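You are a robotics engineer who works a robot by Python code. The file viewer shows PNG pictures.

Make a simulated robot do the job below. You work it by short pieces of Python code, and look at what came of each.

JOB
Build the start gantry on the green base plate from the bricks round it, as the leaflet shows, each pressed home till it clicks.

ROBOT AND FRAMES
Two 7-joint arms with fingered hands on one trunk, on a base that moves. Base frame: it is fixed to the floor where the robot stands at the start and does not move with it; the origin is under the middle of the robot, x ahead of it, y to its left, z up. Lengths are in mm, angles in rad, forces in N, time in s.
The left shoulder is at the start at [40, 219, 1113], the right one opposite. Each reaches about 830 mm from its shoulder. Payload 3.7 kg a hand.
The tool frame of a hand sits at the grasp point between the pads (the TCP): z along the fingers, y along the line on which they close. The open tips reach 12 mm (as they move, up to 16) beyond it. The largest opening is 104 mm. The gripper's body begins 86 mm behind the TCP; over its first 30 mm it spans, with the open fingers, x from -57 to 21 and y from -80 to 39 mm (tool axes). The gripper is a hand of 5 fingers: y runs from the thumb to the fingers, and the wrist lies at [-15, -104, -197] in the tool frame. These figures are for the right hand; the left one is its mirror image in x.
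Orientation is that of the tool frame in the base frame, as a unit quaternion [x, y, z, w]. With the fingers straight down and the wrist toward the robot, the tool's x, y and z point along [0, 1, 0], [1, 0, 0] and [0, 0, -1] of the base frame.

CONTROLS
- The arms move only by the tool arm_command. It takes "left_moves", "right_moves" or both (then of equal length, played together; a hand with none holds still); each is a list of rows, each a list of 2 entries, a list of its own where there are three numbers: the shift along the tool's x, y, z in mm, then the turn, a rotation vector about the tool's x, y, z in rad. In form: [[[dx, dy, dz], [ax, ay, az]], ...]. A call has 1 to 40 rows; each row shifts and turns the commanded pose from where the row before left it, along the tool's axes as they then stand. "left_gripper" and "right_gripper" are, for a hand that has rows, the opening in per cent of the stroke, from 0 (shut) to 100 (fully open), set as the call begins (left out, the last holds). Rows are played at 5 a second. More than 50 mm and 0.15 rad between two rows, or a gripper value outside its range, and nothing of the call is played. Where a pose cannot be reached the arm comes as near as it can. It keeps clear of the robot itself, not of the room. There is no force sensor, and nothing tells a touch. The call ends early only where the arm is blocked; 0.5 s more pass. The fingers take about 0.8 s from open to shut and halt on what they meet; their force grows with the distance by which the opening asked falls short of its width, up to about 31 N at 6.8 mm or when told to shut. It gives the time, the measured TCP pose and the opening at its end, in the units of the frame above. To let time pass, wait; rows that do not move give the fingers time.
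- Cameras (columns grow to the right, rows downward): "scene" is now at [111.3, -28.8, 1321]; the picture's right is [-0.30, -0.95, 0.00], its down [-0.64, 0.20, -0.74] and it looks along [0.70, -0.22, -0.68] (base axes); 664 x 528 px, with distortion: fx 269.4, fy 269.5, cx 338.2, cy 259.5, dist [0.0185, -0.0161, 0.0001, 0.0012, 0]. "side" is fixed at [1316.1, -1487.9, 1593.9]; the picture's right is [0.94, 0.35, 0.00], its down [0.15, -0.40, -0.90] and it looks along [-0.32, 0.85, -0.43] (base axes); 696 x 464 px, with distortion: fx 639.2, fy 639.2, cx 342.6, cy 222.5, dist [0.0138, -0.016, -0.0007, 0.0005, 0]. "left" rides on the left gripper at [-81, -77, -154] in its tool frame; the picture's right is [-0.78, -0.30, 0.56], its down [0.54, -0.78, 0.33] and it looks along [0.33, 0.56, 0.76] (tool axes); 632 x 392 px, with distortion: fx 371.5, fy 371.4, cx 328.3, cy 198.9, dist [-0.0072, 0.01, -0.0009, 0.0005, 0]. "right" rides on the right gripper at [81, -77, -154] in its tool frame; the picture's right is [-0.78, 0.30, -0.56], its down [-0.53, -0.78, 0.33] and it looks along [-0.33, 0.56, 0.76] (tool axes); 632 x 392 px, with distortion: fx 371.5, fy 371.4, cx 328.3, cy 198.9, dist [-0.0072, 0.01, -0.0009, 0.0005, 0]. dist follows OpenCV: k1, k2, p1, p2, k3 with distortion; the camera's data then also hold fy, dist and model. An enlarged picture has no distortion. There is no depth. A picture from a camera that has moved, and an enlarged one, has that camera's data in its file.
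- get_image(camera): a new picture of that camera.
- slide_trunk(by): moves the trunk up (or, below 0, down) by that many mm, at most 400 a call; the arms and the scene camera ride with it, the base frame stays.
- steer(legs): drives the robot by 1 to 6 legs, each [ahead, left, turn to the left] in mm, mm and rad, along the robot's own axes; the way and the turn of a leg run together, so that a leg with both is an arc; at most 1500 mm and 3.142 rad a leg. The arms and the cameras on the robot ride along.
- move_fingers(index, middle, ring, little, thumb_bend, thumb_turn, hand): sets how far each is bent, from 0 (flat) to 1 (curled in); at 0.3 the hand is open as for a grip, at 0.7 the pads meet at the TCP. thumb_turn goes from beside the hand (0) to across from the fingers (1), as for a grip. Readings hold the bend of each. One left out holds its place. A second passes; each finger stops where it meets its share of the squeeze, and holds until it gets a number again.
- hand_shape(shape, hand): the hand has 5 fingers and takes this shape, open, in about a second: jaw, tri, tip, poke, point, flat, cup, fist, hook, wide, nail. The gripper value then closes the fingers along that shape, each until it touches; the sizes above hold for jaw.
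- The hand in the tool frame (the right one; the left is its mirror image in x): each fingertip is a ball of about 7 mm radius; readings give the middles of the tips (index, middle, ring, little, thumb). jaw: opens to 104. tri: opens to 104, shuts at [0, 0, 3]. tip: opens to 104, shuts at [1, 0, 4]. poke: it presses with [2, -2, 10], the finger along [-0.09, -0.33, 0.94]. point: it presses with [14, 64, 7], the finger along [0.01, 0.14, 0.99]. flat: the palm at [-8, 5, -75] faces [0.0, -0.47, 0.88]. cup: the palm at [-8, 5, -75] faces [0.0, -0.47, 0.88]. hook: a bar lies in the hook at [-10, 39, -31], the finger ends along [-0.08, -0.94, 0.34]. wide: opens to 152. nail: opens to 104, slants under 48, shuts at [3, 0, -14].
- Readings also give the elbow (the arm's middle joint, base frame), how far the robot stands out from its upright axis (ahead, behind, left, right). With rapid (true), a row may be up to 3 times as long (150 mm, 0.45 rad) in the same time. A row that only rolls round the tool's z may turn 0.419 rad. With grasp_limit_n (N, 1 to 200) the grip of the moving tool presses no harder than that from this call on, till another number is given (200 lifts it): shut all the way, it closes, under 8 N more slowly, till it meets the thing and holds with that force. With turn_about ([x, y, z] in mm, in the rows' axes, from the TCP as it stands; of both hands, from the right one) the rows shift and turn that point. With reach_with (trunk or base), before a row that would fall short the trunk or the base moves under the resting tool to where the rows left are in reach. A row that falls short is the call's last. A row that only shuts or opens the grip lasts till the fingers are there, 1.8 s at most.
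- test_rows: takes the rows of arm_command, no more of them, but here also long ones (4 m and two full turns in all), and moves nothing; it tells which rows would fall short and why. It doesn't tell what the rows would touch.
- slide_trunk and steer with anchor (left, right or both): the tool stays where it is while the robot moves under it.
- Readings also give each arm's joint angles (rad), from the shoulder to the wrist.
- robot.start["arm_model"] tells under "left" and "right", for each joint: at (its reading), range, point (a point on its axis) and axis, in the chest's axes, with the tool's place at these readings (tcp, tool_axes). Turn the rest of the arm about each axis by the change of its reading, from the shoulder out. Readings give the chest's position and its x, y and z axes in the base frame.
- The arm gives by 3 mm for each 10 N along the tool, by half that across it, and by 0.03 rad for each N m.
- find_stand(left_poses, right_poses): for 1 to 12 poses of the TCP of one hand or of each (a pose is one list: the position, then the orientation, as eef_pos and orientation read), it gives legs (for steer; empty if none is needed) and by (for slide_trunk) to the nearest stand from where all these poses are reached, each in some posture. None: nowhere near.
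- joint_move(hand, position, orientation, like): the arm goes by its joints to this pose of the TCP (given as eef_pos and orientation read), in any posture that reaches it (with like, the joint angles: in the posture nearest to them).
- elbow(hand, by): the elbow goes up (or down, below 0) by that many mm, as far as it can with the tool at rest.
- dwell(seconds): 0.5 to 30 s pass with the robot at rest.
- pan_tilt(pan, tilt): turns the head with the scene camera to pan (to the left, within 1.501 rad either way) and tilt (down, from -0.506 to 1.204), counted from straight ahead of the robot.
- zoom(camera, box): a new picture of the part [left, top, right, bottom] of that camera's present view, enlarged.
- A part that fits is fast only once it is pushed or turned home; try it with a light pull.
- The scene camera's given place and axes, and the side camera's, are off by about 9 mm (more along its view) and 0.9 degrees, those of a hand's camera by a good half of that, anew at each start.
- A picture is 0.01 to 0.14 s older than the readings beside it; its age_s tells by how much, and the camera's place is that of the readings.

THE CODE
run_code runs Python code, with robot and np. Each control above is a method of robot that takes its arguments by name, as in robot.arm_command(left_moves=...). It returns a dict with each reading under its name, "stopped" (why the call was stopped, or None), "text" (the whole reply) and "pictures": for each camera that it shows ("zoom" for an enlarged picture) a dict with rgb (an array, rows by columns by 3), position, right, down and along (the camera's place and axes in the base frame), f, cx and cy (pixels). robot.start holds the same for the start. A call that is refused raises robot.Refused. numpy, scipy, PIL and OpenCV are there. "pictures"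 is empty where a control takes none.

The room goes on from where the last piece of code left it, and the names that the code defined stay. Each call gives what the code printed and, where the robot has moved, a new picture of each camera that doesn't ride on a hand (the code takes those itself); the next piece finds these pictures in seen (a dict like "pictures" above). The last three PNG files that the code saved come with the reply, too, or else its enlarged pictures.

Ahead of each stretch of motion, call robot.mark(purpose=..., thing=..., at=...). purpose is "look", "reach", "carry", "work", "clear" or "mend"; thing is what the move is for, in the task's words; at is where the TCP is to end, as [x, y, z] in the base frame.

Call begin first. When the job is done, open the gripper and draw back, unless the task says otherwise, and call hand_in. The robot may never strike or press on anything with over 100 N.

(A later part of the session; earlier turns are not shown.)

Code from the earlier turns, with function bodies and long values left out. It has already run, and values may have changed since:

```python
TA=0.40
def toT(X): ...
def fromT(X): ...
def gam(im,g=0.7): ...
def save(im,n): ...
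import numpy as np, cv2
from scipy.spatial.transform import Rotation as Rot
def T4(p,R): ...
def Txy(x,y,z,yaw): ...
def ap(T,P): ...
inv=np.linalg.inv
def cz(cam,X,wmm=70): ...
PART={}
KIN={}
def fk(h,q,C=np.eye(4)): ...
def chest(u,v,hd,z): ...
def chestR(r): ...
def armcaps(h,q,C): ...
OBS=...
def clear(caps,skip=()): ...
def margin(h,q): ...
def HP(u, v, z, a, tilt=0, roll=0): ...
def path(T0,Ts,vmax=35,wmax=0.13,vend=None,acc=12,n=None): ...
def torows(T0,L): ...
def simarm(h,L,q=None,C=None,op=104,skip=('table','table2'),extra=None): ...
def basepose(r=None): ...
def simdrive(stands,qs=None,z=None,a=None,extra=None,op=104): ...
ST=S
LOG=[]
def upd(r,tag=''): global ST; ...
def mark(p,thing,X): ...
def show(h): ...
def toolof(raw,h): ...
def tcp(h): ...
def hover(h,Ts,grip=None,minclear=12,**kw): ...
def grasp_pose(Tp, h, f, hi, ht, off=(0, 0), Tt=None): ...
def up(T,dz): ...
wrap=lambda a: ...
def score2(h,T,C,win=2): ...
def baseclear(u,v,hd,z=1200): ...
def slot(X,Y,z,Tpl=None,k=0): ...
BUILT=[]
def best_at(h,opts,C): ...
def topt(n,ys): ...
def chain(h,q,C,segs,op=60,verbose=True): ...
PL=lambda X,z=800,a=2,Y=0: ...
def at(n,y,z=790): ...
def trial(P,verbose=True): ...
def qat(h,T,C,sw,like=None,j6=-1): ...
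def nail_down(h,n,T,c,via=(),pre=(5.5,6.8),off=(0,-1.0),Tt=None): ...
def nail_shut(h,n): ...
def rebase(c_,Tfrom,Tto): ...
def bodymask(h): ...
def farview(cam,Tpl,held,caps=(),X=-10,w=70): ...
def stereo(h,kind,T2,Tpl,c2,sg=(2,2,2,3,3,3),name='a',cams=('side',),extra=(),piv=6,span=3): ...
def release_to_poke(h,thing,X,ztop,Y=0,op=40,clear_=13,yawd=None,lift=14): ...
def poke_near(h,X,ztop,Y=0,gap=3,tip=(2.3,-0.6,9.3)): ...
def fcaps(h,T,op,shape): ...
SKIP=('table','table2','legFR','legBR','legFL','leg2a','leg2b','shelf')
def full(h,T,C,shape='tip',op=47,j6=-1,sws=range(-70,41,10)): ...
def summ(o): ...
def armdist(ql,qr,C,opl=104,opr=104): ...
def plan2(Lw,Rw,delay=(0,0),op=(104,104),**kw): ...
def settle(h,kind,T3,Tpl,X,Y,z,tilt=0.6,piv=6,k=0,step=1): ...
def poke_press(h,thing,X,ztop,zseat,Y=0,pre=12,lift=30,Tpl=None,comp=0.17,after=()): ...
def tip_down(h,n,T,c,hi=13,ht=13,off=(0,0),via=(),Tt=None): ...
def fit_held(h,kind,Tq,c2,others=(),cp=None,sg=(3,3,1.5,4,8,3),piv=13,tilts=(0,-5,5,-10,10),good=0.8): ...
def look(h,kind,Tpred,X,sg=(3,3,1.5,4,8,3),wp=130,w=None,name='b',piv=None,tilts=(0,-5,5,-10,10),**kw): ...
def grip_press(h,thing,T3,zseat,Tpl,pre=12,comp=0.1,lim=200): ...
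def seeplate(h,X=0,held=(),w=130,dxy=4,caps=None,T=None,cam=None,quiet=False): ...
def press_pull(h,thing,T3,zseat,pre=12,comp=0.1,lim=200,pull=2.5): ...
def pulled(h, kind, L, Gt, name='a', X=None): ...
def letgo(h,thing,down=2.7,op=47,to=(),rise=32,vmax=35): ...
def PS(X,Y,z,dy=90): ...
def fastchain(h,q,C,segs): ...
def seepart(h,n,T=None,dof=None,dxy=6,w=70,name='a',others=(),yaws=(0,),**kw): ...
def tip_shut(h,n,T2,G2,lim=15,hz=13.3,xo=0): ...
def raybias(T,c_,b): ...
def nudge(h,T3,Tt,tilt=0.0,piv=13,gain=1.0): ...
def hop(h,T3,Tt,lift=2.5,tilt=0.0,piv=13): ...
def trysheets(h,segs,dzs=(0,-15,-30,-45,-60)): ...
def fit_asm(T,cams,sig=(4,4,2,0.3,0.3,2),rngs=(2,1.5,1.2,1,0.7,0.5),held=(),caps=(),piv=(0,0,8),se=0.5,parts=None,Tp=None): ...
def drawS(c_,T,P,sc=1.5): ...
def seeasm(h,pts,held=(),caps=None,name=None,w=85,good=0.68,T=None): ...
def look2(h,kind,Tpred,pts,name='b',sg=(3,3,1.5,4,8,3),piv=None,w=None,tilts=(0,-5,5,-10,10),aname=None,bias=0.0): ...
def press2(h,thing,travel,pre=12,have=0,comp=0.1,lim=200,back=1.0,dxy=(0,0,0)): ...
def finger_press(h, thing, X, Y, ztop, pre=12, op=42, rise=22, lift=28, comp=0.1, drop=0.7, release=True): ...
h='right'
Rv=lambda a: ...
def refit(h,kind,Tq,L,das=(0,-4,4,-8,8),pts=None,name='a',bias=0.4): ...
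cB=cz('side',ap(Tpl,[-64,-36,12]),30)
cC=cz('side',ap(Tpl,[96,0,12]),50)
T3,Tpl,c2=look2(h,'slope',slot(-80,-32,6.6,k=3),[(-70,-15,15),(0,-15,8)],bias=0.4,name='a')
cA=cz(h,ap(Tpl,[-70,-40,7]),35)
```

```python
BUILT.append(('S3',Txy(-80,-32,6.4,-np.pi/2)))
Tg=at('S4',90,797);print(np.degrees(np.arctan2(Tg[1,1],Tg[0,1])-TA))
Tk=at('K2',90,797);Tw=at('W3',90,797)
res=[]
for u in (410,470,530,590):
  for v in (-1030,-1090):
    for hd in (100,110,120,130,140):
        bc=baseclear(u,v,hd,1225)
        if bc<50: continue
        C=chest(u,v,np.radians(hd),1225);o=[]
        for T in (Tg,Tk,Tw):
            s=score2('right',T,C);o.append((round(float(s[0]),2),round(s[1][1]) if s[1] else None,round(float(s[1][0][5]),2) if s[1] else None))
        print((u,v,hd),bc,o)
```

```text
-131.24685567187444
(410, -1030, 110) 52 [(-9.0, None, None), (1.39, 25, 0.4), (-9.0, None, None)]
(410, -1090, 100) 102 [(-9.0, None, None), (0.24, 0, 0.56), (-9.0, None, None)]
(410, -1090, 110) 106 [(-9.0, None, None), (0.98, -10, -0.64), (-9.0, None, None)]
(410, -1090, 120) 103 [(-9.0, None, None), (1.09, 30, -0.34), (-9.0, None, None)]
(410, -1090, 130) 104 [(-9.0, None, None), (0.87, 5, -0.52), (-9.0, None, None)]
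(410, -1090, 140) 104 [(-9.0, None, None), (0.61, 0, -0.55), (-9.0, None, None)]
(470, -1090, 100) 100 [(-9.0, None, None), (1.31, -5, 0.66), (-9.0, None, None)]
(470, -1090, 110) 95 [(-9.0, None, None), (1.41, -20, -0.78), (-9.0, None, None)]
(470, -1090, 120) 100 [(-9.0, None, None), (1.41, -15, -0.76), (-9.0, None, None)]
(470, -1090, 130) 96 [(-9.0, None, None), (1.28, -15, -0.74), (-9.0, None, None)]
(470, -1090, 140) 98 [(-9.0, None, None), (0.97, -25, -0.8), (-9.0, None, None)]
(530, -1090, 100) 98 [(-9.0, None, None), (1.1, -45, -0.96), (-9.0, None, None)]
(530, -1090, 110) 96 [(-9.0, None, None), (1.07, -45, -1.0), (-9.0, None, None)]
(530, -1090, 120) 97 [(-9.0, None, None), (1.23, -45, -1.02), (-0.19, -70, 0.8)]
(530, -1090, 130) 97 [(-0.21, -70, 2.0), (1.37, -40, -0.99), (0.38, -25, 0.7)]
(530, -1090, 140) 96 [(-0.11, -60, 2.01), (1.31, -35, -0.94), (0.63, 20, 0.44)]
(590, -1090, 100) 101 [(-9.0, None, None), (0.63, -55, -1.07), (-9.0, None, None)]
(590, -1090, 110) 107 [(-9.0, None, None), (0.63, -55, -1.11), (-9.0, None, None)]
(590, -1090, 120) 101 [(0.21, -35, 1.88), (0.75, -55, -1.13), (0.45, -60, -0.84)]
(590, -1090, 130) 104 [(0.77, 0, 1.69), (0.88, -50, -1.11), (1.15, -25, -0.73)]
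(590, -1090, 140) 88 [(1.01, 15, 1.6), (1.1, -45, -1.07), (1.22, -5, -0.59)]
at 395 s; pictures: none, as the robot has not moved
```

```python
print(KIN['right']['rng'].round(2).tolist())
C=chest(590,-1090,np.radians(140),1225);print(score2('right',Tg,C))
for j6 in (1,-1):
    for sw in (-40,-20,0,20,40):
        q=qat('right',Tg,C,sw,j6=j6);print(j6,sw,q.round(2),round(margin('right',q),2))
print('plain grasp')
Tn=at('S4',-90,797)
for st in [(340,-1050,100),(410,-1090,100),(410,-1090,120),(470,-1090,100),(470,-1090,120),(530,-1090,120),(290,-1030,80)]:
    C=chest(st[0],st[1],np.radians(st[2]),1225);print(st,baseclear(*st,1225),summ(full('right',Tn,C)))
print('place yaw -86 right hand')
p=toT(ap(PART['G'][1],[-80,32,0]));Tp=HP(p[0],p[1],802,-85.4);print(p)
for st in [(150,0,-40),(190,100,-60),(190,0,-60),(170,-100,-40),(190,200,-50),(190,150,-30),(190,100,-80),(170,-100,-70)]:
    C=chest(st[0],st[1],np.radians(st[2]),1225);s=score2('right',Tp,C);print(st,baseclear(*st,1225),round(float(s[0]),2),(s[1][0].round(2),s[1][1:]) if s[1] else None)
print('place yaw -86 left hand')
for st in [(110,-260,10),(140,-290,14),(150,-200,0),(150,-100,-10)]:
    C=chest(st[0],st[1],np.radians(st[2]),1225);s=score2('left',Tp,C);print(st,baseclear(*st,1225),round(float(s[0]),2),(s[1][0].round(2),s[1][1:]) if s[1] else None)
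```

```text
[[-1.15, 2.97], [-0.4, 2.57], [-2.57, 2.57], [0.03, 2.51], [-2.86, 2.86], [-2.01, 2.01], [-3.0, 3.0]]
(np.float64(1.0076904745504862), (array([-0.56,  1.23,  0.19,  0.83, -1.12,  1.6 ,  0.61]), np.float64(14.999999999999998), np.float64(61.1929328829267), np.float64(574.8077381362378)))
1 -40 [ 2.92  2.23 -2.37  0.83 -2.    1.99  0.62] 0.02
1 -20 [-0.36  1.02  0.57  0.83 -1.67  1.85  0.66] 0.16
1 0 [-0.49  1.14  0.36  0.83 -1.35  1.71  0.65] 0.3
1 20 [-0.58  1.27  0.12  0.83 -1.04  1.57  0.6 ] 0.43
1 40 [-0.55  1.4  -0.23  0.83 -0.71  1.46  0.5 ] 0.55
-1 -40 [ 2.92  2.23 -2.37  0.83  1.14 -1.99 -2.52] 0.02
-1 -20 [-0.36  1.02  0.57  0.83  1.48 -1.85 -2.48] 0.16
-1 0 [-0.49  1.14  0.36  0.83  1.79 -1.71 -2.49] 0.3
-1 20 [-0.58  1.27  0.12  0.83  2.11 -1.57 -2.54] 0.43
-1 40 [-0.55  1.4  -0.23  0.83  2.43 -1.46 -2.64] 0.36
plain grasp
(340, -1050, 100) 92 (8, 'leaf', 'cam') sw (-70, 40) f(63, 'supR')
(410, -1090, 100) 102 (8, 'leaf', 'cam') sw (-70, 40) f(63, 'supR')
(410, -1090, 120) 103 (8, 'leaf', 'cam') sw (-70, 20) f(63, 'supR')
(470, -1090, 100) 100 (8, 'leaf', 'cam') sw (-70, 30) f(63, 'supR')
(470, -1090, 120) 100 (8, 'leaf', 'cam') sw (-70, 40) f(63, 'supR')
(530, -1090, 120) 97 (8, 'leaf', 'cam') sw (-70, 30) f(63, 'supR')
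(290, -1030, 80) 90 (8, 'leaf', 'cam') sw (-70, 40) f(63, 'supR')
place yaw -86 right hand
[ 552.43 -161.    779.65]
(150, 0, -40) 94 0.06 (array([ 0.91, -0.38, -1.57,  0.98,  0.4 , -1.82,  2.17]), (np.float64(-29.999999999999996), np.float64(171.74579779040369), np.float64(556.7405404837332)))
(190, 100, -60) 73 -0.09 (array([ 0.85, -0.42, -1.55,  0.97,  0.24, -1.67,  1.87]), (np.float64(-35.0), np.float64(171.74579779040369), np.float64(557.8569165846633)))
(190, 0, -60) 52 -0.63 (array([ 0.69, -0.59, -1.59,  0.93,  0.11, -1.77,  1.94]), (np.float64(-45.0), np.float64(171.74579779040369), np.float64(563.8576751954474)))
(170, -100, -40) 66 -0.65 (array([ 0.76, -0.59, -1.59,  0.85, -2.85,  1.89, -0.91]), (np.float64(-40.0), np.float64(171.74579779040369), np.float64(572.1912148679756)))
(190, 200, -50) -7 1.02 (array([ 1.02, -0.09, -1.56,  1.11,  0.43, -1.59,  1.91]), (np.float64(-20.0), np.float64(171.74579779040357), np.float64(540.2418210685402)))
(190, 150, -30) 103 1.18 (array([ 1.35,  0.18, -2.05,  1.5 , -2.2 ,  1.56, -0.63]), (np.float64(14.999999999999998), np.float64(171.74579779040369), np.float64(473.5301827566058)))
(190, 100, -80) 63 -1.38 (array([ 0.65, -0.81, -1.55,  0.54,  3.13,  1.41, -1.51]), (np.float64(-50.0), np.float64(171.74579779040369), np.float64(598.5418564515062)))
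(170, -100, -70) 67 -9.0 None
place yaw -86 left hand
(110, -260, 10) 165 2.75 (array([ 1.04,  0.44, -1.49,  1.33, -1.46,  0.89,  2.15]), (np.float64(-10.0), np.float64(171.36130030230922), np.float64(504.2106837433633)))
(140, -290, 14) 151 2.86 (array([ 1.03,  0.48, -1.49,  1.41, -1.47,  0.91,  2.12]), (np.float64(-10.0), np.float64(171.36130030230922), np.float64(491.13888902844127)))
(150, -200, 0) 104 2.84 (array([ 0.96,  0.62, -1.49,  1.66,  1.39, -0.78, -0.58]), (np.float64(-10.0), np.float64(171.3613003023093), np.float64(441.46197664384124)))
(150, -100, -10) 90 2.75 (array([ 0.91,  0.55, -1.45,  1.69,  1.14, -0.78, -0.24]), (np.float64(-14.999999999999998), np.float64(171.3613003023093), np.float64(436.0220890828793)))
at 395 s; pictures: none, as the robot has not moved
```

```python
for st in [(590,-1090,140),(590,-1070,130),(620,-1070,130),(620,-1070,140),(650,-1070,140),(560,-1070,140),(620,-1070,150),(590,-1070,150),(650,-1060,130)]:
    C=chest(st[0],st[1],np.radians(st[2]),1225);o=full('right',Tg,C)
    print(st,baseclear(*st,1225),[(x[0],round(float(x[2]),2),x[3][0],x[3][2]) for x in o],o[0][4] if o else None)
    print('     W3',summ(full('right',Tw,C)),' K2',summ(full('right',Tk,C)))
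print({k:(v if not isinstance(v,np.ndarray) else v.round(0).tolist()) for k,v in list(OBS.items()) if k in('wall','legFR','legBR','stool','cab','skirt')})
```

```text
(590, -1090, 140) 88 [(-20, 0.16, 15, 'cam'), (-10, 0.23, 15, 'cam'), (0, 0.3, 15, 'cam'), (10, 0.37, 15, 'cam'), (20, 0.43, 15, 'cam'), (30, 0.42, 15, 'cam'), (40, 0.36, 15, 'cam')] (58, 'supR', 'fing')
     W3 (21, 'leaf', 'cam') sw (-70, 40) f(48, 'supL')  K2 (53, 'leaf', 'cam') sw (-70, -30) f(59, 'wall')
(590, -1070, 130) 84 [(-30, 0.1, 15, 'cam'), (-20, 0.18, 15, 'cam'), (-10, 0.26, 15, 'cam'), (0, 0.34, 15, 'cam'), (10, 0.42, 15, 'cam'), (20, 0.49, 15, 'cam'), (30, 0.5, 15, 'cam'), (40, 0.41, 15, 'cam')] (58, 'supR', 'fing')
     W3 (21, 'leaf', 'cam') sw (-70, 40) f(48, 'supL')  K2 (53, 'leaf', 'cam') sw (-70, -40) f(59, 'wall')
(620, -1070, 130) 85 [(-30, 0.12, 15, 'cam'), (-20, 0.21, 13, 'elb'), (-10, 0.3, 8, 'elb'), (0, 0.38, 6, 'elb'), (10, 0.47, 7, 'elb'), (20, 0.54, 6, 'elb'), (30, 0.56, 9, 'elb'), (40, 0.39, 15, 'cam')] (58, 'supR', 'fing')
     W3 (21, 'leaf', 'cam') sw (-70, 40) f(48, 'supL')  K2 (53, 'leaf', 'cam') sw (-70, -50) f(59, 'wall')
(620, -1070, 140) 59 [(-20, 0.18, 15, 'cam'), (-10, 0.27, 15, 'cam'), (0, 0.36, 15, 'cam'), (10, 0.42, 15, 'cam'), (20, 0.34, 15, 'cam'), (30, 0.25, 15, 'cam'), (40, 0.15, 15, 'cam')] (58, 'supR', 'fing')
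     W3 (21, 'leaf', 'cam') sw (-70, 40) f(48, 'supL')  K2 (53, 'leaf', 'cam') sw (-70, -40) f(59, 'wall')
(650, -1070, 140) 29 [(-30, 0.11, 11, 'elb'), (-20, 0.21, 0, 'elb'), (-10, 0.31, -7, 'elb'), (0, 0.4, -9, 'elb'), (10, 0.45, -8, 'elb'), (20, 0.36, -9, 'elb'), (30, 0.27, -6, 'elb'), (40, 0.16, 1, 'elb')] (58, 'supR', 'fing')
     W3 (21, 'leaf', 'cam') sw (-70, 40) f(48, 'supL')  K2 (53, 'leaf', 'cam') sw (-70, -50) f(59, 'wall')
(560, -1070, 140) 77 [(-20, 0.13, 15, 'cam'), (-10, 0.21, 15, 'cam'), (0, 0.28, 15, 'cam'), (10, 0.35, 15, 'cam'), (20, 0.39, 15, 'cam'), (30, 0.33, 15, 'cam'), (40, 0.29, 15, 'cam')] (58, 'supR', 'fing')
     W3 (21, 'leaf', 'cam') sw (-60, 40) f(48, 'supL')  K2 (53, 'leaf', 'cam') sw (-70, -10) f(59, 'wall')
(620, -1070, 150) 42 [(-20, 0.15, 15, 'cam'), (-10, 0.24, 15, 'cam'), (0, 0.23, 15, 'cam'), (10, 0.16, 15, 'cam')] (58, 'supR', 'fing')
     W3 (21, 'leaf', 'cam') sw (-70, 0) f(48, 'supL')  K2 (53, 'leaf', 'cam') sw (-70, -30) f(59, 'wall')
(590, -1070, 150) 72 [(-20, 0.12, 15, 'cam'), (-10, 0.21, 15, 'cam'), (0, 0.25, 15, 'cam'), (10, 0.16, 15, 'cam')] (58, 'supR', 'fing')
     W3 (21, 'leaf', 'cam') sw (-60, 0) f(48, 'supL')  K2 (53, 'leaf', 'cam') sw (-70, -20) f(59, 'wall')
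(650, -1060, 130) 55 [(-30, 0.15, -9, 'elb'), (-20, 0.24, -19, 'elb'), (-10, 0.34, -25, 'elb'), (0, 0.44, -27, 'elb'), (10, 0.53, -26, 'elb'), (20, 0.61, -26, 'elb'), (30, 0.55, -22, 'elb'), (40, 0.39, -14, 'elb')] (58, 'supR', 'fing')
     W3 (21, 'leaf', 'cam') sw (-70, -40) f(48, 'supL')  K2 (53, 'leaf', 'cam') sw (-70, -60) f(59, 'wall')
{'wall': (array([[   0.93,   -0.37,    0.  , 1136.44],
       [   0.37,    0.93,    0.  ,  154.77],
       [   0.  ,    0.  ,    1.  , 1250.  ],
       [   0.  ,    0.  ,    0.  ,    1.  ]]), array([  50., 2700., 1250.])), 'legFR': (array([[   0.92,   -0.39,    0.  ,  740.49],
       [   0.39,    0.92,    0.  , -461.03],
       [   0.  ,    0.  ,    1.  ,  375.  ],
       [   0.  ,    0.  ,    0.  ,    1.  ]]), array([ 24.5,  25. , 375. ])), 'legBR': (array([[   0.92,   -0.39,    0.  , 1183.94],
       [   0.39,    0.92,    0.  , -281.14],
       [   0.  ,    0.  ,    1.  ,  375.  ],
       [   0.  ,    0.  ,    0.  ,    1.  ]]), array([ 25.,  25., 375.])), 'cab': (array([[    0.92,    -0.39,     0.  ,  1414.49],
       [    0.39,     0.92,     0.  , -1817.66],
       [    0.  ,     0.  ,     1.  ,   900.  ],
       [    0.  ,     0.  ,     0.  ,     1.  ]]), array([405., 275., 900.])), 'skirt': (array([[   0.93,   -0.37,    0.  , 1103.28],
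       [   0.37,    0.93,    0.  ,  140.75],
       [   0.  ,    0.  ,    1.  ,   50.  ],
       [   0.  ,    0.  ,    0.  ,    1.  ]]), array([  29., 2700.,   50.])), 'stool': (array([[    0.92,    -0.39,     0.  ,  -339.56],
       [    0.39,     0.92,     0.  , -1636.41],
       [    0.  ,     0.  ,     1.  ,   250.  ],
       [    0.  ,     0.  ,     0.  ,     1.  ]]), array([250., 225., 250.]))}
at 395 s; pictures: none, as the robot has not moved
```

```python
def RF(a,l,z,y,st=None):
    u,v,hd=(basepose()*[1,1,180/np.pi]) if st is None else st;r=np.radians(hd)
    return HP(u+a*np.cos(r)-l*np.sin(r),v+a*np.sin(r)+l*np.cos(r),z,np.degrees(wrap(np.radians(hd+y))))
C=chestR(ST);q0=np.array(ST['right_joint angles']);ql=np.array(ST['left_joint angles'])
print(toT(RF(140,-520,890,89)[:3,3]))
W=[HP(520,-330,885,100),HP(520,-560,890,100),RF(140,-520,890,89)]
trysheets('right',[('out',W)],dzs=(0,-15,-30))
qe=chain('right',q0,C,[('out',W)],op=45)
for route in ([(110,-900,45),(330,-1230,100),(570,-1220,135),(590,-1080,135)],[(130,-950,55),(560,-1230,135),(590,-1080,135)],[(150,-1000,50),(560,-1250,135)],[(200,-1130,60),(570,-1200,135)]):
    print(route,simdrive(route,qs={'right':qe,'left':ql},op=45))
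C2=chest(590,-1080,np.radians(135),1225);print(toT(fk('right',qe,C2)[0][:3,3]))
chain('right',qe,C2,[('in',[at('S4',90,835)]),('dn',[at('S4',90,797)])],op=45)
```

```text
[ 405.63 -762.91  890.  ]
0 sw -50 [('out', 'J1', 0.16, 'j6', 1.1, 'sw', -9)]
-15 sw -56 [('out', 'J6', 0.22, 'j6', 1.36, 'sw', -12)]
-30 sw -66 [('out', 'J6', 0.06, 'j6', 1.5, 'sw', -25)]
out      18 [-1.02  0.95  0.96  1.65  1.84 -1.72 -1.98] err 0.1 mg 0.13 sw -7 [(94, 'leaf', 'fing', 8), (117, 'legFL', 'fing', 0)]
[(110, -900, 45), (330, -1230, 100), (570, -1220, 135), (590, -1080, 135)] ([[-331.34519936659296, -517.5737366041245, 0.5358366580368651], [-258.3779668245501, -321.2433255500966, 0.9599310885968813], [-103.55211248082367, -220.9189881266298, 0.6108652381980153], [84.8528137423857, -113.1370849898476, 0.0]], [(-46, 'tabS', 'knee', 1.79), (-24, 'wall', 'r_elb', 4.0), (41, 'supR', 'r_fing', 4.0), (56, 'leaf', 'r_palm', 3.5), (97, 'table', 'r_fing', 4.0)])
[(130, -950, 55), (560, -1230, 135), (590, -1080, 135)] ([[-390.86270536188755, -544.8101032037398, 0.7103695832362981], [-343.65455204717, -438.7411268384782, 1.3962634015954636], [84.8528137423857, -127.27922061357854, 0.0]], [(-24, 'wall', 'r_elb', 3.0), (-9, 'tabS', 'knee', 1.42), (41, 'supR', 'r_fing', 3.0), (53, 'leaf', 'r_palm', 2.5), (97, 'table', 'r_fing', 3.0)])
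[(150, -1000, 50), (560, -1250, 135)] ([[-374.77073368959196, -612.4477920317407, 0.6231031206365816], [-293.86219324223947, -437.7584629696765, 1.4835298641951802]], [(-42, 'tabS', 'knee', 1.42), (2, 'wall', 'r_elb', 2.0), (83, 'leaf', 'r_wr', 2.0), (97, 'table', 'r_fing', 2.0), (127, 'legFR', 'base', 0.75)])
[(200, -1130, 60), (570, -1200, 135)] ([[-470.89045113316774, -720.9303273898315, 0.7976360458360144], [-126.53847280456749, -384.5720650896939, 1.3089969389957472]], [(-50, 'tabS', 'knee', 1.29), (-7, 'wall', 'r_elb', 2.0), (69, 'leaf', 'r_palm', 2.0), (97, 'table', 'r_fing', 2.0), (130, 'supR', 'r_palm', 2.0)])
[ 858.09 -613.4   889.19]
in       6 [-0.56  1.27  0.3   1.    1.96 -1.66 -2.38] err 0.1 mg 0.15 sw 7 [(-22, 'wall', 'elb', 0), (38, 'supR', 'fing', 1)]
dn       3 [-0.33  1.21  0.08  0.89  1.9  -1.64 -2.45] err 0.0 mg 0.36 sw 6 [(15, 'wall', 'cam', 0), (58, 'supR', 'fing', 2)]
at 395 s; pictures: none, as the robot has not moved
```

```python
C=chest(340,-1050,np.radians(100),1225);q=qat('right',Tn,C,-20)
for cpx in armcaps('right',q,C): print(cpx[0],[ (toT(x).round(0).tolist() if isinstance(x,np.ndarray) else x) for x in cpx[1:]])
def obs_corners(n):
    T,hs=OBS[n];return np.array([toT(ap(T,hs*np.array([a,b,c]))) for a in(-1,1) for b in(-1,1) for c in(-1,1)]).round(0)
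for n in ('leaf','supR','supL','tabS','cab','unk','lid','case'): print(n,OBS[n][1].round(1),obs_corners(n).tolist())
def lean(T,ay=0,ax=0): return T@T4(np.zeros(3),Rot.from_euler('yx',[ay,ax],degrees=True).as_matrix())
for ay in (0,6,12,18):
  for ax in (0,-4):
    T=lean(Tn,ay,ax);q=qat('right',T,C,-20);cl={}
    for cpx in armcaps('right',q,C)+fcaps('right',T,47,'tip'):
        c_=clear([cpx],skip=SKIP);o=min(c_.items(),key=lambda x:x[1][0])
        if o[1][0]<45 and (cpx[0] not in cl or o[1][0]<cl[cpx[0]][0]): cl[cpx[0]]=(o[1][0],o[0])
    print(ay,ax,toT(ap(T,[-15,-104,-197])).round(0),cl)
```

```text
sh [[549.0, -975.0, 1226.0], [549.0, -975.0, 1226.0], 78]
up [[549.0, -975.0, 1226.0], [626.0, -957.0, 1174.0], 58]
up [[626.0, -957.0, 1174.0], [804.0, -896.0, 1054.0], 52]
elb [[792.0, -899.0, 1035.0], [815.0, -893.0, 1072.0], 58]
fore [[804.0, -896.0, 1054.0], [824.0, -806.0, 1028.0], 50]
fore [[824.0, -806.0, 1028.0], [831.0, -610.0, 994.0], 48]
wr [[812.0, -611.0, 984.0], [851.0, -609.0, 1004.0], 44]
wr [[824.0, -619.0, 1010.0], [855.0, -583.0, 946.0], 42]
palm [[855.0, -583.0, 946.0], [884.0, -550.0, 897.0], 38]
palm [[896.0, -514.0, 872.0], [924.0, -539.0, 879.0], 22]
cam [[777.0, -526.0, 951.0], [765.0, -529.0, 965.0], 24]
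cam [[765.0, -529.0, 965.0], [855.0, -583.0, 946.0], 12]
leaf [208.6 150.7   4. ] [[637.0, -227.0, 782.0], [630.0, -227.0, 786.0], [787.0, -235.0, 1043.0], [781.0, -234.0, 1047.0], [616.0, -644.0, 782.0], [609.0, -644.0, 786.0], [766.0, -651.0, 1043.0], [760.0, -651.0, 1047.0]]
supR [86.3 19.8  3. ] [[799.0, -566.0, 784.0], [799.0, -572.0, 784.0], [761.0, -566.0, 773.0], [761.0, -572.0, 773.0], [752.0, -566.0, 950.0], [752.0, -572.0, 950.0], [714.0, -566.0, 939.0], [714.0, -572.0, 939.0]]
supL [86.3 19.8  3. ] [[810.0, -316.0, 784.0], [810.0, -322.0, 784.0], [772.0, -316.0, 773.0], [772.0, -322.0, 773.0], [763.0, -316.0, 950.0], [763.0, -322.0, 950.0], [725.0, -316.0, 939.0], [725.0, -322.0, 939.0]]
tabS [825. 400. 375.] [[-1500.0, -2300.0, 0.0], [-1500.0, -2300.0, 750.0], [-1500.0, -1500.0, 0.0], [-1500.0, -1500.0, 750.0], [150.0, -2300.0, 0.0], [150.0, -2300.0, 750.0], [150.0, -1500.0, 0.0], [150.0, -1500.0, 750.0]]
cab [405. 275. 900.] [[190.0, -2500.0, 0.0], [190.0, -2500.0, 1800.0], [190.0, -1950.0, 0.0], [190.0, -1950.0, 1800.0], [1000.0, -2500.0, 0.0], [1000.0, -2500.0, 1800.0], [1000.0, -1950.0, 0.0], [1000.0, -1950.0, 1800.0]]
unk [ 325.  615. 1000.] [[-1500.0, -1100.0, 0.0], [-1500.0, -1100.0, 2000.0], [-1500.0, 130.0, 0.0], [-1500.0, 130.0, 2000.0], [-850.0, -1100.0, 0.0], [-850.0, -1100.0, 2000.0], [-850.0, 130.0, 0.0], [-850.0, 130.0, 2000.0]]
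lid [124.   87.2  15. ] [[815.0, -140.0, 825.0], [845.0, -140.0, 831.0], [776.0, -140.0, 995.0], [806.0, -140.0, 1001.0], [815.0, 108.0, 825.0], [845.0, 108.0, 831.0], [776.0, 108.0, 995.0], [806.0, 108.0, 1001.0]]
case [ 86.  124.5  23.5] [[843.0, -139.0, 781.0], [843.0, -139.0, 828.0], [843.0, 110.0, 781.0], [843.0, 110.0, 828.0], [1015.0, -139.0, 781.0], [1015.0, -139.0, 828.0], [1015.0, 110.0, 781.0], [1015.0, 110.0, 828.0]]
0 0 [ 832. -609.  994.] {'fore': (27, 'leaf'), 'wr': (22, 'leaf'), 'cam': (8, 'leaf')}
0 -4 [ 823. -620.  986.] {'fore': (26, 'leaf'), 'wr': (19, 'leaf'), 'cam': (5, 'leaf')}
6 0 [ 847. -623.  991.] {'fore': (42, 'leaf'), 'wr': (37, 'leaf'), 'cam': (16, 'leaf')}
6 -4 [ 838. -633.  984.] {'fore': (40, 'leaf'), 'wr': (35, 'leaf'), 'cam': (5, 'supR')}
12 0 [ 862. -636.  987.] {'cam': (26, 'leaf')}
12 -4 [ 854. -646.  979.] {'cam': (16, 'supR')}
18 0 [ 877. -649.  980.] {'cam': (37, 'leaf')}
18 -4 [ 869. -658.  972.] {'cam': (30, 'supR')}
at 395 s; pictures: none, as the robot has not moved
```

```python
Tn=lean(at('S4',-90,797),12)
for st in [(190,-700,40),(170,-800,55),(190,-850,60),(200,-900,65),(230,-950,70),(260,-1000,75),(290,-1030,80),(250,-980,90),(200,-900,80)]:
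    C=chest(st[0],st[1],np.radians(st[2]),1225);o=full('right',Tn,C)
    print(st,baseclear(*st,1225),[(x[0],round(float(x[2]),2),x[3][0],x[3][2]) for x in o if x[0] in(-50,-30,-10,10,30)])
Tp=lean(HP(552.4,-161,802,-85.4),12);Tk3=at('K3',0,797)
for st in [(110,-260,10),(140,-200,0),(150,-100,-10),(160,0,-10),(160,0,-25),(180,80,-15),(190,100,-30),(210,110,-35),(230,110,-40),(190,150,-30)]:
    C=chest(st[0],st[1],np.radians(st[2]),1225);o=full('right',Tp,C);o2=full('left',Tk3,C)
    print(st,baseclear(*st,1225),[(x[0],round(float(x[2]),2),round(float(x[1][6]),2),x[3][0]) for x in o if x[0] in(-50,-30,-10,10,30)],'K3',summ(o2))
```

```text
(190, -700, 40) 32 [(-50, 0.58, 4, 'fore'), (-30, 0.58, 9, 'fore'), (-10, 0.58, 10, 'fore'), (10, 0.58, 8, 'fore'), (30, 0.32, 4, 'fore')]
(170, -800, 55) 57 [(-50, 0.4, 5, 'fore'), (-30, 0.4, 8, 'fore'), (-10, 0.4, 9, 'fore'), (10, 0.4, 7, 'fore'), (30, 0.31, 4, 'fore')]
(190, -850, 60) 55 [(-50, 0.53, 18, 'fore'), (-30, 0.53, 21, 'fore'), (-10, 0.53, 21, 'fore'), (10, 0.53, 19, 'fore'), (30, 0.48, 16, 'fore')]
(200, -900, 65) 72 [(-50, 0.46, 20, 'fore'), (-30, 0.46, 23, 'fore'), (-10, 0.46, 23, 'fore'), (10, 0.46, 21, 'fore'), (30, 0.46, 18, 'fore')]
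(230, -950, 70) 73 [(-50, 0.57, 26, 'cam'), (-30, 0.57, 26, 'cam'), (-10, 0.57, 26, 'cam'), (10, 0.57, 26, 'cam'), (30, 0.57, 26, 'cam')]
(260, -1000, 75) 84 [(-50, 0.61, 26, 'cam'), (-30, 0.61, 26, 'cam'), (-10, 0.61, 26, 'cam'), (10, 0.61, 26, 'cam'), (30, 0.61, 26, 'cam')]
(290, -1030, 80) 90 [(-50, 0.75, 26, 'cam'), (-30, 0.75, 26, 'cam'), (-10, 0.75, 26, 'cam'), (10, 0.75, 26, 'cam'), (30, 0.62, 26, 'cam')]
(250, -980, 90) 76 [(-50, 0.98, 26, 'cam'), (-30, 0.98, 26, 'cam'), (-10, 0.98, 26, 'cam'), (10, 0.98, 26, 'cam'), (30, 0.96, 26, 'cam')]
(200, -900, 80) 66 [(-50, 0.87, 26, 'cam'), (-30, 0.87, 26, 'cam'), (-10, 0.87, 26, 'cam'), (10, 0.87, 26, 'cam'), (30, 0.85, 26, 'cam')]
(110, -260, 10) 165 [] K3 -
(140, -200, 0) 113 [] K3 -
(150, -100, -10) 90 [] K3 -
(160, 0, -10) 78 [] K3 -
(160, 0, -25) 80 [(-10, 0.18, 2.73, 71)] K3 -
(180, 80, -15) 82 [(-10, 0.15, 2.74, 71)] K3 -
(190, 100, -30) 79 [(-50, 0.14, 2.04, 71), (-30, 0.15, 2.32, 71), (-10, 0.25, 2.57, 71), (10, 0.21, 2.79, 71)] K3 (43, 'gauge', 'palm') sw (-70, 40) f(23, 'gauge')
(210, 110, -35) 68 [(-50, 0.16, 2.01, 71), (-30, 0.17, 2.28, 71), (-10, 0.26, 2.54, 71), (10, 0.24, 2.76, 71)] K3 (43, 'gauge', 'palm') sw (-70, 40) f(23, 'gauge')
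(230, 110, -40) 54 [(-50, 0.17, 1.99, 71), (-30, 0.18, 2.27, 71), (-10, 0.27, 2.53, 71), (10, 0.25, 2.75, 71)] K3 (43, 'gauge', 'palm') sw (-70, 40) f(23, 'gauge')
(190, 150, -30) 103 [(-50, 0.21, 1.94, 71), (-30, 0.23, 2.21, 71), (-10, 0.31, 2.47, 71), (10, 0.31, 2.69, 71), (30, 0.13, 2.88, 71)] K3 (43, 'gauge', 'palm') sw (-70, 40) f(23, 'gauge')
at 395 s; pictures: none, as the robot has not moved
```

```python
C=chestR(ST);q0=np.array(ST['right_joint angles']);ql=np.array(ST['left_joint angles'])
Ttr=lean(RF(270,-610,865,-36),6);print(toT(Ttr[:3,3]))
W=[HP(530,-330,875,100),HP(560,-580,875,85),HP(572,-740,870,40),Ttr]
trysheets('right',[('out',W)],dzs=(0,-15,-30))
qe=chain('right',q0,C,[('out',W)],op=45)
S_4=(240,-970,85)
for route in ([(125,-720,50),S_4],[(130,-790,60),S_4],[S_4]):
    print(route,simdrive(route,qs={'right':qe,'left':ql},op=45))
C2=chest(240,-970,np.radians(85),1225);print(toT(fk('right',qe,C2)[0][:3,3]))
Hv=Tn@T4([-22,0,0],np.eye(3));Hv[2,3]=832;print(toT(Hv[:3,3]))
qq=chain('right',qe,C2,[('in',[lean(HP(915,-640,850,49),12),Hv]),('dn',[up(Tn,20),Tn])],op=45)
```

```text
[ 553.83 -818.01  865.  ]
0 sw -50 [('out', 'J1', 0.03, 'j6', 0.64, 'sw', -1)]
-15 sw -56 [('out', 'J1', 0.38, 'j6', 0.92, 'sw', -23)]
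-30 sw -66 [('out', 'J6', 0.41, 'j6', 1.21, 'sw', -47)]
out      27 [-1.04  0.94  0.83  1.78  1.01 -0.73  0.5 ] err 0.1 mg 0.06 sw -2 [(40, 'leaf', 'fing', 12), (94, 'supR', 'fing', 11)]
[(125, -720, 50), (240, -970, 85)] ([[-244.84961128877418, -357.9821751296568, 0.6231031206365816], [-189.90014852409945, -205.0909545969123, 0.6108652381980154]], [(72, 'table', 'r_fing', 2.0), (75, 'legFR', 'base', 1.83), (95, 'leaf', 'r_cam', 2.0), (110, 'wall', 'r_fing', 2.0), (123, 'legBR', 'r_fing', 2.0)])
[(130, -790, 60), (240, -970, 85)] ([[-317.32164618450247, -399.19465162039694, 0.7976360458360144], [-139.69695930035311, -160.30454069849415, 0.43633231299858255]], [(72, 'table', 'r_fing', 2.0), (76, 'legFR', 'base', 1.79), (95, 'leaf', 'r_cam', 2.0), (110, 'wall', 'r_fing', 2.0), (123, 'legBR', 'r_fing', 2.0)])
[(240, -970, 85)] ([[-481.72461211309, -547.0336183938732, 1.233968358834597]], [(72, 'table', 'r_fing', 1.0), (76, 'legFR', 'base', 0.96), (95, 'leaf', 'r_cam', 1.0), (110, 'wall', 'r_fing', 1.0), (123, 'legBR', 'r_fing', 1.0)])
[ 870.72 -753.75  864.2 ]
[ 905.22 -535.54  832.  ]
in       9 [ 0.36  1.07 -0.34  1.01  1.12 -0.71  0.37] err 0.0 mg 0.14 sw -16 [(23, 'leaf', 'cam', 8), (59, 'supR', 'cam', 8)]
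dn       4 [ 0.4   0.98 -0.38  0.93  1.06 -0.66  0.36] err 0.0 mg 0.9 sw -19 [(15, 'leaf', 'cam', 1), (28, 'supR', 'cam', 3)]
at 395 s; pictures: none, as the robot has not moved
```

```python
for ah,yy in ((300,-20),(310,0),(320,15)):
    Ttr=lean(RF(ah,-600,862,yy),4);print(toT(Ttr[:3,3]))
    for W in ([HP(540,-330,870,100),HP(585,-580,868,95),HP(610,-760,865,65),Ttr],[HP(545,-330,865,100),HP(590,-560,865,100),HP(625,-740,860,70),Ttr]):
        trysheets('right',[('out',W)],dzs=(0,-8))
        qe=chain('right',q0,C,[('out',W)],op=45)
    print(simdrive([S_4],qs={'right':qe,'left':ql},op=45));print(toT(fk('right',qe,C2)[0][:3,3]))
```

```text
[ 580.44 -800.91  862.  ]
0 sw -50 [('out', 'J1', 0.02, 'j6', 0.57, 'sw', 7)]
-8 sw -52 [('out', 'J1', 0.07, 'j6', 0.61, 'sw', 5)]
out      28 [-1.13  1.12  0.8   1.68  1.3  -0.58  0.16] err 0.1 mg 0.02 sw 7 [(10, 'leaf', 'fing', 13), (69, 'supR', 'palm', 11)]
0 sw -50 [('out', 'J1', 0.02, 'j6', 0.57, 'sw', 7)]
-8 sw -52 [('out', 'J1', 0.03, 'j6', 0.58, 'sw', 7)]
out      28 [-1.13  1.12  0.8   1.68  1.3  -0.58  0.16] err 0.1 mg 0.02 sw 7 [(-4, 'leaf', 'fing', 13), (58, 'supR', 'palm', 11)]
([[-481.72461211309, -547.0336183938732, 1.233968358834597]], [(69, 'table', 'r_fing', 1.0), (76, 'legFR', 'base', 0.96), (89, 'leaf', 'r_cam', 1.0), (118, 'wall', 'r_palm', 1.0), (128, 'legBR', 'r_fing', 1.0)])
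[ 863.37 -722.96  861.27]
[ 590.13 -798.44  862.  ]
0 sw -50 [('out', 'J1', 0.07, 'j6', 0.64, 'sw', 10)]
-8 sw -52 [('out', 'J1', 0.23, 'j6', 0.74, 'sw', 2)]
out      25 [-1.07  1.2   0.74  1.5   1.84 -0.65 -0.59] err 0.1 mg 0.08 sw 9 [(10, 'leaf', 'fing', 13), (68, 'supR', 'palm', 11)]
0 sw -50 [('out', 'J1', 0.06, 'j6', 0.64, 'sw', 10)]
-8 sw -52 [('out', 'J1', 0.21, 'j6', 0.72, 'sw', 3)]
out      25 [-1.09  1.21  0.75  1.5   1.86 -0.64 -0.59] err 0.1 mg 0.06 sw 10 [(-1, 'leaf', 'fing', 13), (58, 'supR', 'palm', 11)]
([[-481.72461211309, -547.0336183938732, 1.233968358834597]], [(69, 'table', 'r_fing', 1.0), (76, 'legFR', 'base', 0.96), (100, 'wall', 'r_wr', 1.0), (112, 'leaf', 'r_cam', 1.0), (123, 'supR', 'r_fing', 1.0)])
[ 864.24 -713.03  861.26]
[ 599.82 -795.97  862.  ]
0 sw -50 [('out', 'J1', 0.29, 'j6', 0.83, 'sw', 8)]
-8 sw -52 [('out', 'J1', 0.42, 'j6', 0.91, 'sw', 0)]
out      23 [-0.85  1.26  0.57  1.33  2.05 -0.83 -0.98] err 0.1 mg 0.3 sw 7 [(10, 'leaf', 'fing', 13), (68, 'supR', 'palm', 11)]
0 sw -50 [('out', 'J1', 0.28, 'j6', 0.82, 'sw', 8)]
-8 sw -52 [('out', 'J1', 0.41, 'j6', 0.9, 'sw', 1)]
out      23 [-0.87  1.27  0.58  1.33  2.06 -0.83 -0.99] err 0.1 mg 0.28 sw 8 [(-2, 'leaf', 'fing', 13), (58, 'supR', 'palm', 11)]
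([[-481.72461211309, -547.0336183938732, 1.233968358834597]], [(69, 'table', 'r_fing', 1.0), (76, 'legFR', 'base', 0.96), (76, 'wall', 'r_wr', 1.0), (109, 'leaf', 'r_fing', 0.38), (110, 'supR', 'r_fing', 1.0)])
[ 865.11 -703.07  861.27]
at 395 s; pictures: none, as the robot has not moved
```

```python
Ttr=lean(RF(320,-610,862,17),3)
W=[HP(525,-330,870,100),HP(550,-580,872,95),HP(570,-730,868,70),Ttr]
trysheets('right',[('out',W)],dzs=(0,))
mark('reach','blue slope brick',Tn[:3,3])
hover(h,W,vmax=45,wmax=0.14,minclear=25)
legs,w=simdrive([S_4],op=45);print(w)
assert w[0][0]>55
upd(robot.steer(legs=[[float(x) for x in l] for l in legs]),'steer');show(h)
```

```text
0 sw -50 [('out', 'J1', 0.35, 'j6', 0.87, 'sw', 7)]
sim 21 {'q': array([-0.8 ,  1.27,  0.54,  1.28,  2.07, -0.87, -1.06]), 'err': np.float64(0.0), 'margin': np.float64(0.35), 'sw': 7, 'worst': [(47, 'leaf', 'fing', 12), (104, 'supR', 'palm', 10), (110, 'legFL', 'fing', 0)]}
right tcp [ 604.35 -806.73  863.2 ] ypr [31.19  0.01  3.01] w 44.2 elbow [ 253.95 -799.4  1133.5 ] q [-0.7   1.2   0.56  1.29  1.93 -0.94 -1.  ] chest [ 141.77 -295.1    14.3 ] 1224.2 t 400.6
[(66, 'wall', 'r_wr', 1.0), (73, 'table', 'r_fing', 1.0), (76, 'legFR', 'base', 0.96), (115, 'leaf', 'r_fing', 0.46), (115, 'supR', 'r_fing', 1.0)]
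right tcp [ 858.09 -706.31  861.5 ] ypr [101.05   0.01   3.12] w 44.2 elbow [  732.19 -1031.56  1134.1 ] q [-0.69  1.2   0.55  1.29  1.93 -0.94 -1.  ] chest [ 219.33 -965.75   84.1 ] 1224.8 t 405.0
at 405 s; pictures: scene, side
```

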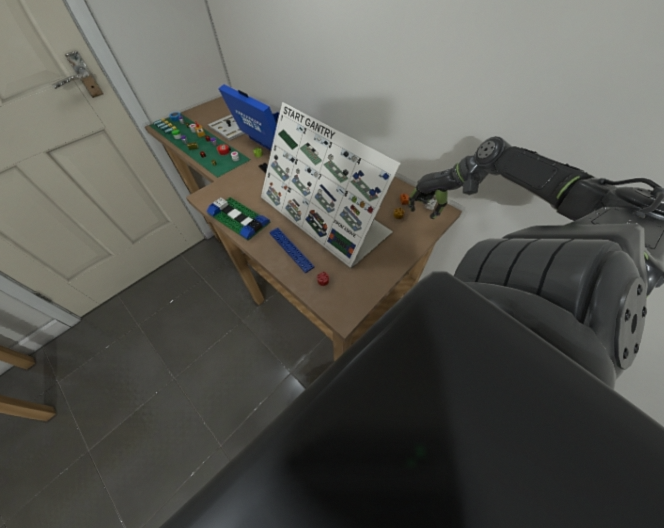

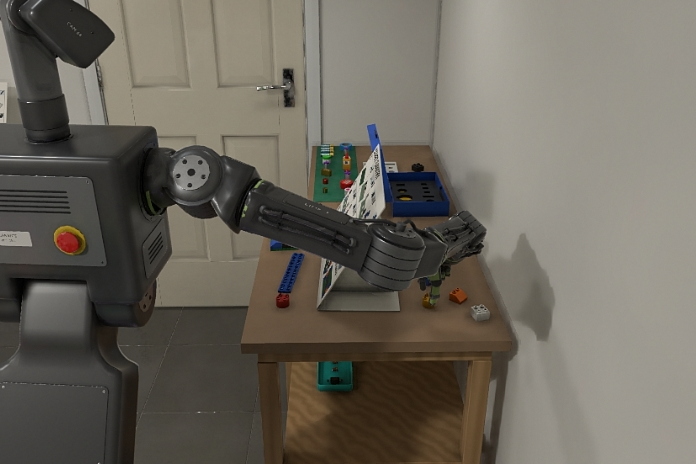

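```python
Hv=Tn@T4([-28,0,0],np.eye(3));Hv[2,3]=828
W=[lean(HP(915,-660,850,70),10),Hv]
hover(h,W,grip=45,vmax=35,minclear=20)
T,c,G=seepart(h,'S4',name='a')
s=cz('side',np.r_[fromT([800,-560]),940],260);save(gam(s['rgb'],0.7),'b')
```

```text
sim 10 {'q': array([ 0.5 ,  1.09, -0.52,  0.86,  1.3 , -0.65,  0.22]), 'err': np.float64(0.1), 'margin': np.float64(0.48), 'sw': -12, 'worst': [(29, 'leaf', 'cam', 9), (56, 'wall', 'palm', 5), (61, 'supR', 'cam', 9)]}
right tcp [ 911.41 -539.62  826.1 ] ypr [48.79 -0.07 11.87] w 46.0 elbow [ 723.11 -888.42 1093.  ] q [ 0.47  1.08 -0.46  0.87  1.27 -0.66  0.21] chest [ 219.37 -964.89   84.11] 1224.4 t 407.4
S4 right [ 888.45 -521.66  779.74] yaw 138.58 [(235, 262, 0.046)] tips in part [-27.73 -30.67  43.74 -28.41  30.33  44.5 ]
at 407 s; pictures: scene, side, a.png, b.png
```

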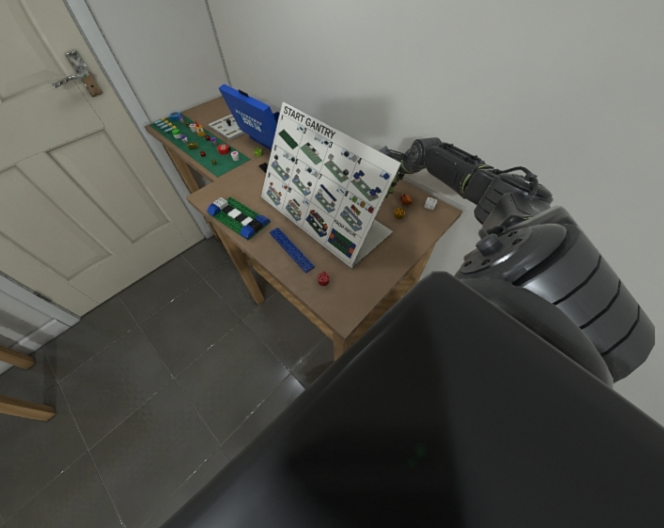

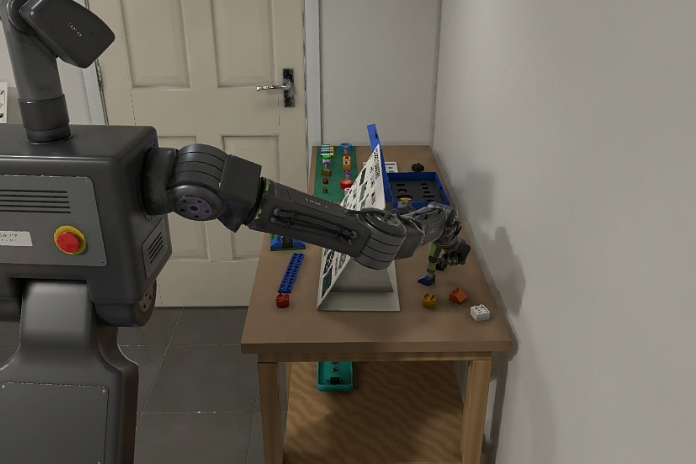

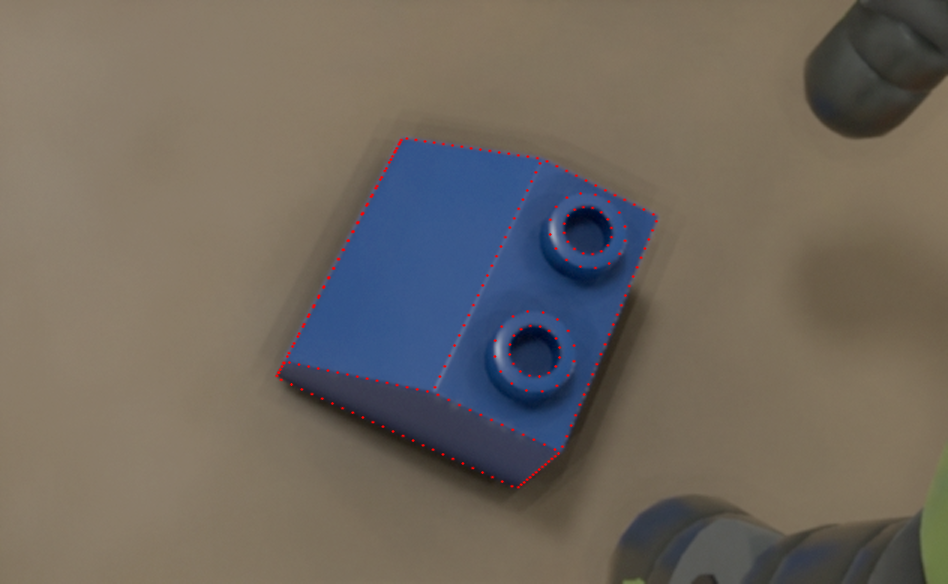

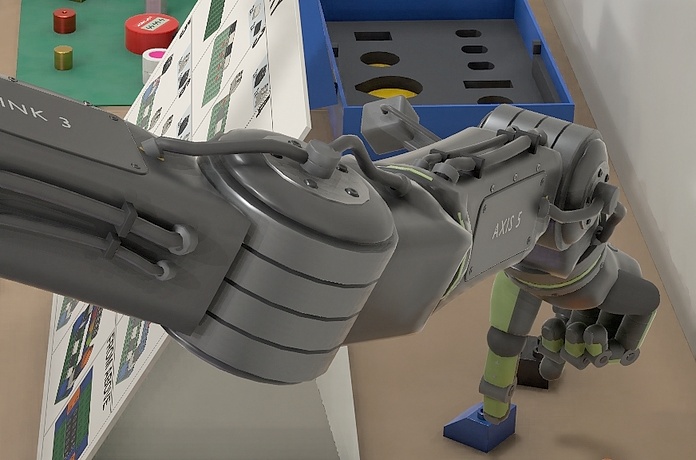

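```python
def tip_down2(h,n,T,c,hi=13,ht=13,off=(0,0),ay=0,back=(0,0,22),Tt=None,minclear=12):
    PART[n][1]=T;f=np.array(ST[h+'_fingertips'])[[0,4]];s=1 if h=='right' else -1
    f=np.array([[0.3*s,f[0,1],4.5],[0.3*s,f[1,1],3.2]])
    Tu=grasp_pose(T,h,f,hi,ht,off=off,Tt=Tt);Pm=T4(f.mean(0),np.eye(3));Tg=lean(Tu@Pm,ay)@inv(Pm);T0=toolof(c['raw'],h)
    Tv=Tg.copy();Tv[:3,3]+=Tu[:3,0]*back[0]+Tu[:3,1]*back[1]+[0,0,back[2]]
    L=path(T0,[Tv,Tg],vmax=14,acc=6,vend=4);sa=simarm(h,L,op=48);print(len(L),sa)
    assert sa['err']<2 and sa['margin']>0.05 and sa['worst'][0][0]>=minclear
    upd(robot.arm_command(**{h+'_moves':torows(T0,L)}),'go');show(h)
    return seepart(h,n,dof=(0,1,5),dxy=3,w=70)
T2,c2,G2=tip_down2(h,'S4',T,c,hi=13.3,ht=13.3,off=(-1.5,0),ay=12,back=(-14,0,12),minclear=18)
```

```text
5 {'q': array([ 0.49,  0.99, -0.49,  0.83,  1.19, -0.6 ,  0.26]), 'err': np.float64(0.1), 'margin': np.float64(0.8), 'sw': -16, 'worst': [(25, 'supR', 'cam', 4), (26, 'leaf', 'cam', 4), (73, 'wall', 'fing', 0)]}
right tcp [ 892.77 -522.83  797.1 ] ypr [48.7  -0.95 12.13] w 46.0 elbow [ 710.04 -878.01 1071.3 ] q [ 0.48  1.   -0.48  0.84  1.2  -0.6   0.25] chest [ 219.28 -964.86   84.1 ] 1224.4 t 409.3
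S4 right [ 888.74 -521.89  779.52] yaw 138.56 [(215, 245, 0.056)] tips in part [ -1.64 -30.75  15.48  -2.37  30.26  15.35]
at 409 s; pictures: scene, side, a.png
```

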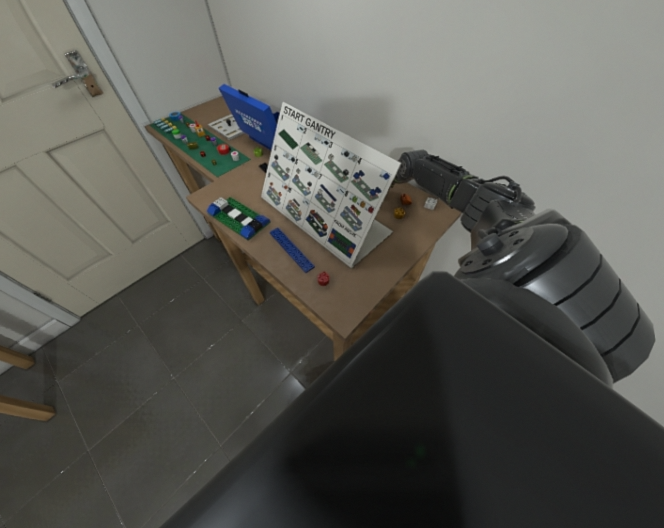

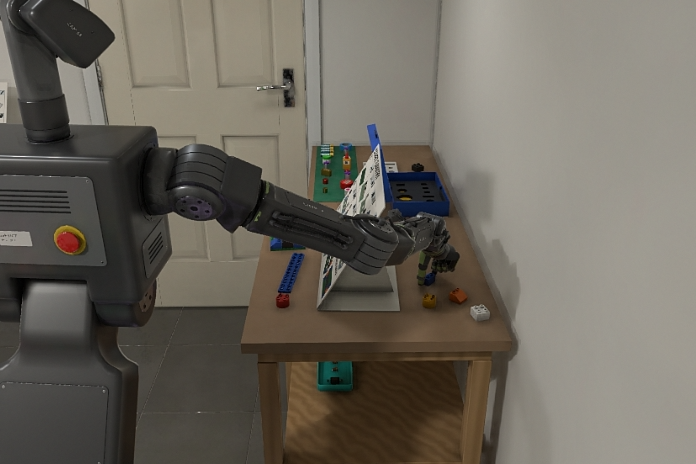

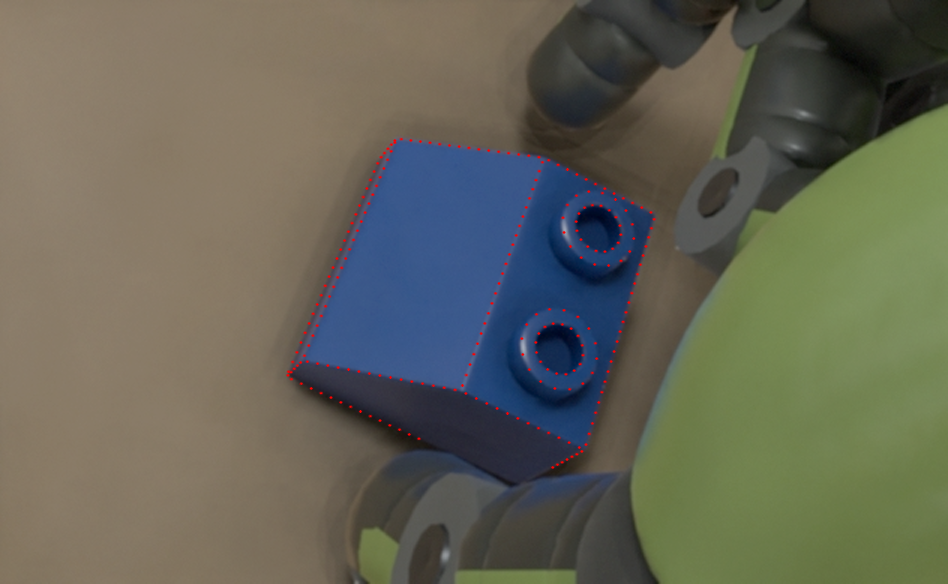

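```python
T3,c3,Gp=tip_shut(h,'S4',T2,G2,lim=15,hz=13.0,xo=-1.8)
Gs=inv(tcp(h))@T3;T0=tcp(h);C=chestR(ST);q0=np.array(ST['right_joint angles'])
xb=lambda T,d,dz:T4(T[:3,3]+d*np.array([T[0,0],T[1,0],0])+[0,0,dz],T[:3,:3])
Wout=[xb(T0,-4,8),xb(T0,-25,32),lean(HP(915,-650,858,62),12),lean(HP(880,-770,870,62),12)]
qe=chain(h,q0,C,[('out',Wout)],op=35)
Th=slot(-80,36,6.4+13,k=1)@inv(Gs);print(toT(Th[:3,3]))
for route in ([(130,-700,40),(150,-200,0),(190,150,-30)],[(130,-500,30),(190,150,-30)],[(100,-400,20),(190,150,-30)]):
    print(route,simdrive(route,qs={'right':qe,'left':np.array(ST['left_joint angles'])},op=35))
C2=chest(190,150,np.radians(-30),1225);Te=fk(h,qe,C2)[0];print(toT(Te[:3,3]),np.degrees(np.arctan2(Te[1,1],Te[0,1])-TA))
```

```text
corr [ 0.21  0.24 -2.41] w 28.3
S4 right [ 888.78 -521.67  780.01] yaw 138.98 [(177, 201, 0.059)] tips in part [ -1.44 -19.17  12.28  -1.86  22.33  11.99]
out      10 [-1.13  1.04  0.89  1.5   1.75 -0.67 -0.27] err 0.1 mg 0.02 sw 4 [(26, 'leaf', 'cam', 0), (36, 'supR', 'cam', 0)]
[ 553.73 -161.12  814.37]
[(130, -700, 40), (150, -200, 0), (190, 150, -30)] ([[196.93472505512307, 208.10642499587345, -0.7696195517176944], [193.71393603690507, 472.54395392882736, -0.6981317007977318], [-52.547841063428116, 352.4389913418646, -0.5235987755982988]], [(-112, 'wallL', 'l_elb', 3.0), (73, 'clutter', 'l_fing', 2.62), (79, 'table', 'r_fing', 0.0), (87, 'legFR', 'base', 0.0), (91, 'legFL', 'base', 2.71)])
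[(130, -500, 30), (190, 150, -30)] ([[354.5335330329059, 340.2648881699134, -0.9441524769171273], [62.83185307179583, 680.6784082777885, -1.0471975511965976]], [(-112, 'wallL', 'l_elb', 2.0), (73, 'clutter', 'l_fing', 1.88), (79, 'table', 'r_fing', 0.0), (86, 'legFR', 'base', 0.12), (91, 'wall', 'r_palm', 0.0)])
[(100, -400, 20), (190, 150, -30)] ([[392.1797379538904, 465.3272486248079, -1.1186854021165602], [43.07574756729014, 573.7853406140152, -0.8726646259971647]], [(-112, 'wallL', 'l_elb', 2.0), (73, 'clutter', 'l_fing', 1.88), (79, 'table', 'r_fing', 0.0), (87, 'legFR', 'base', 0.0), (91, 'wall', 'r_palm', 0.0)])
[  98.46 -533.09  871.26] -52.09595190965254
at 411 s; pictures: scene, side, a.png
```

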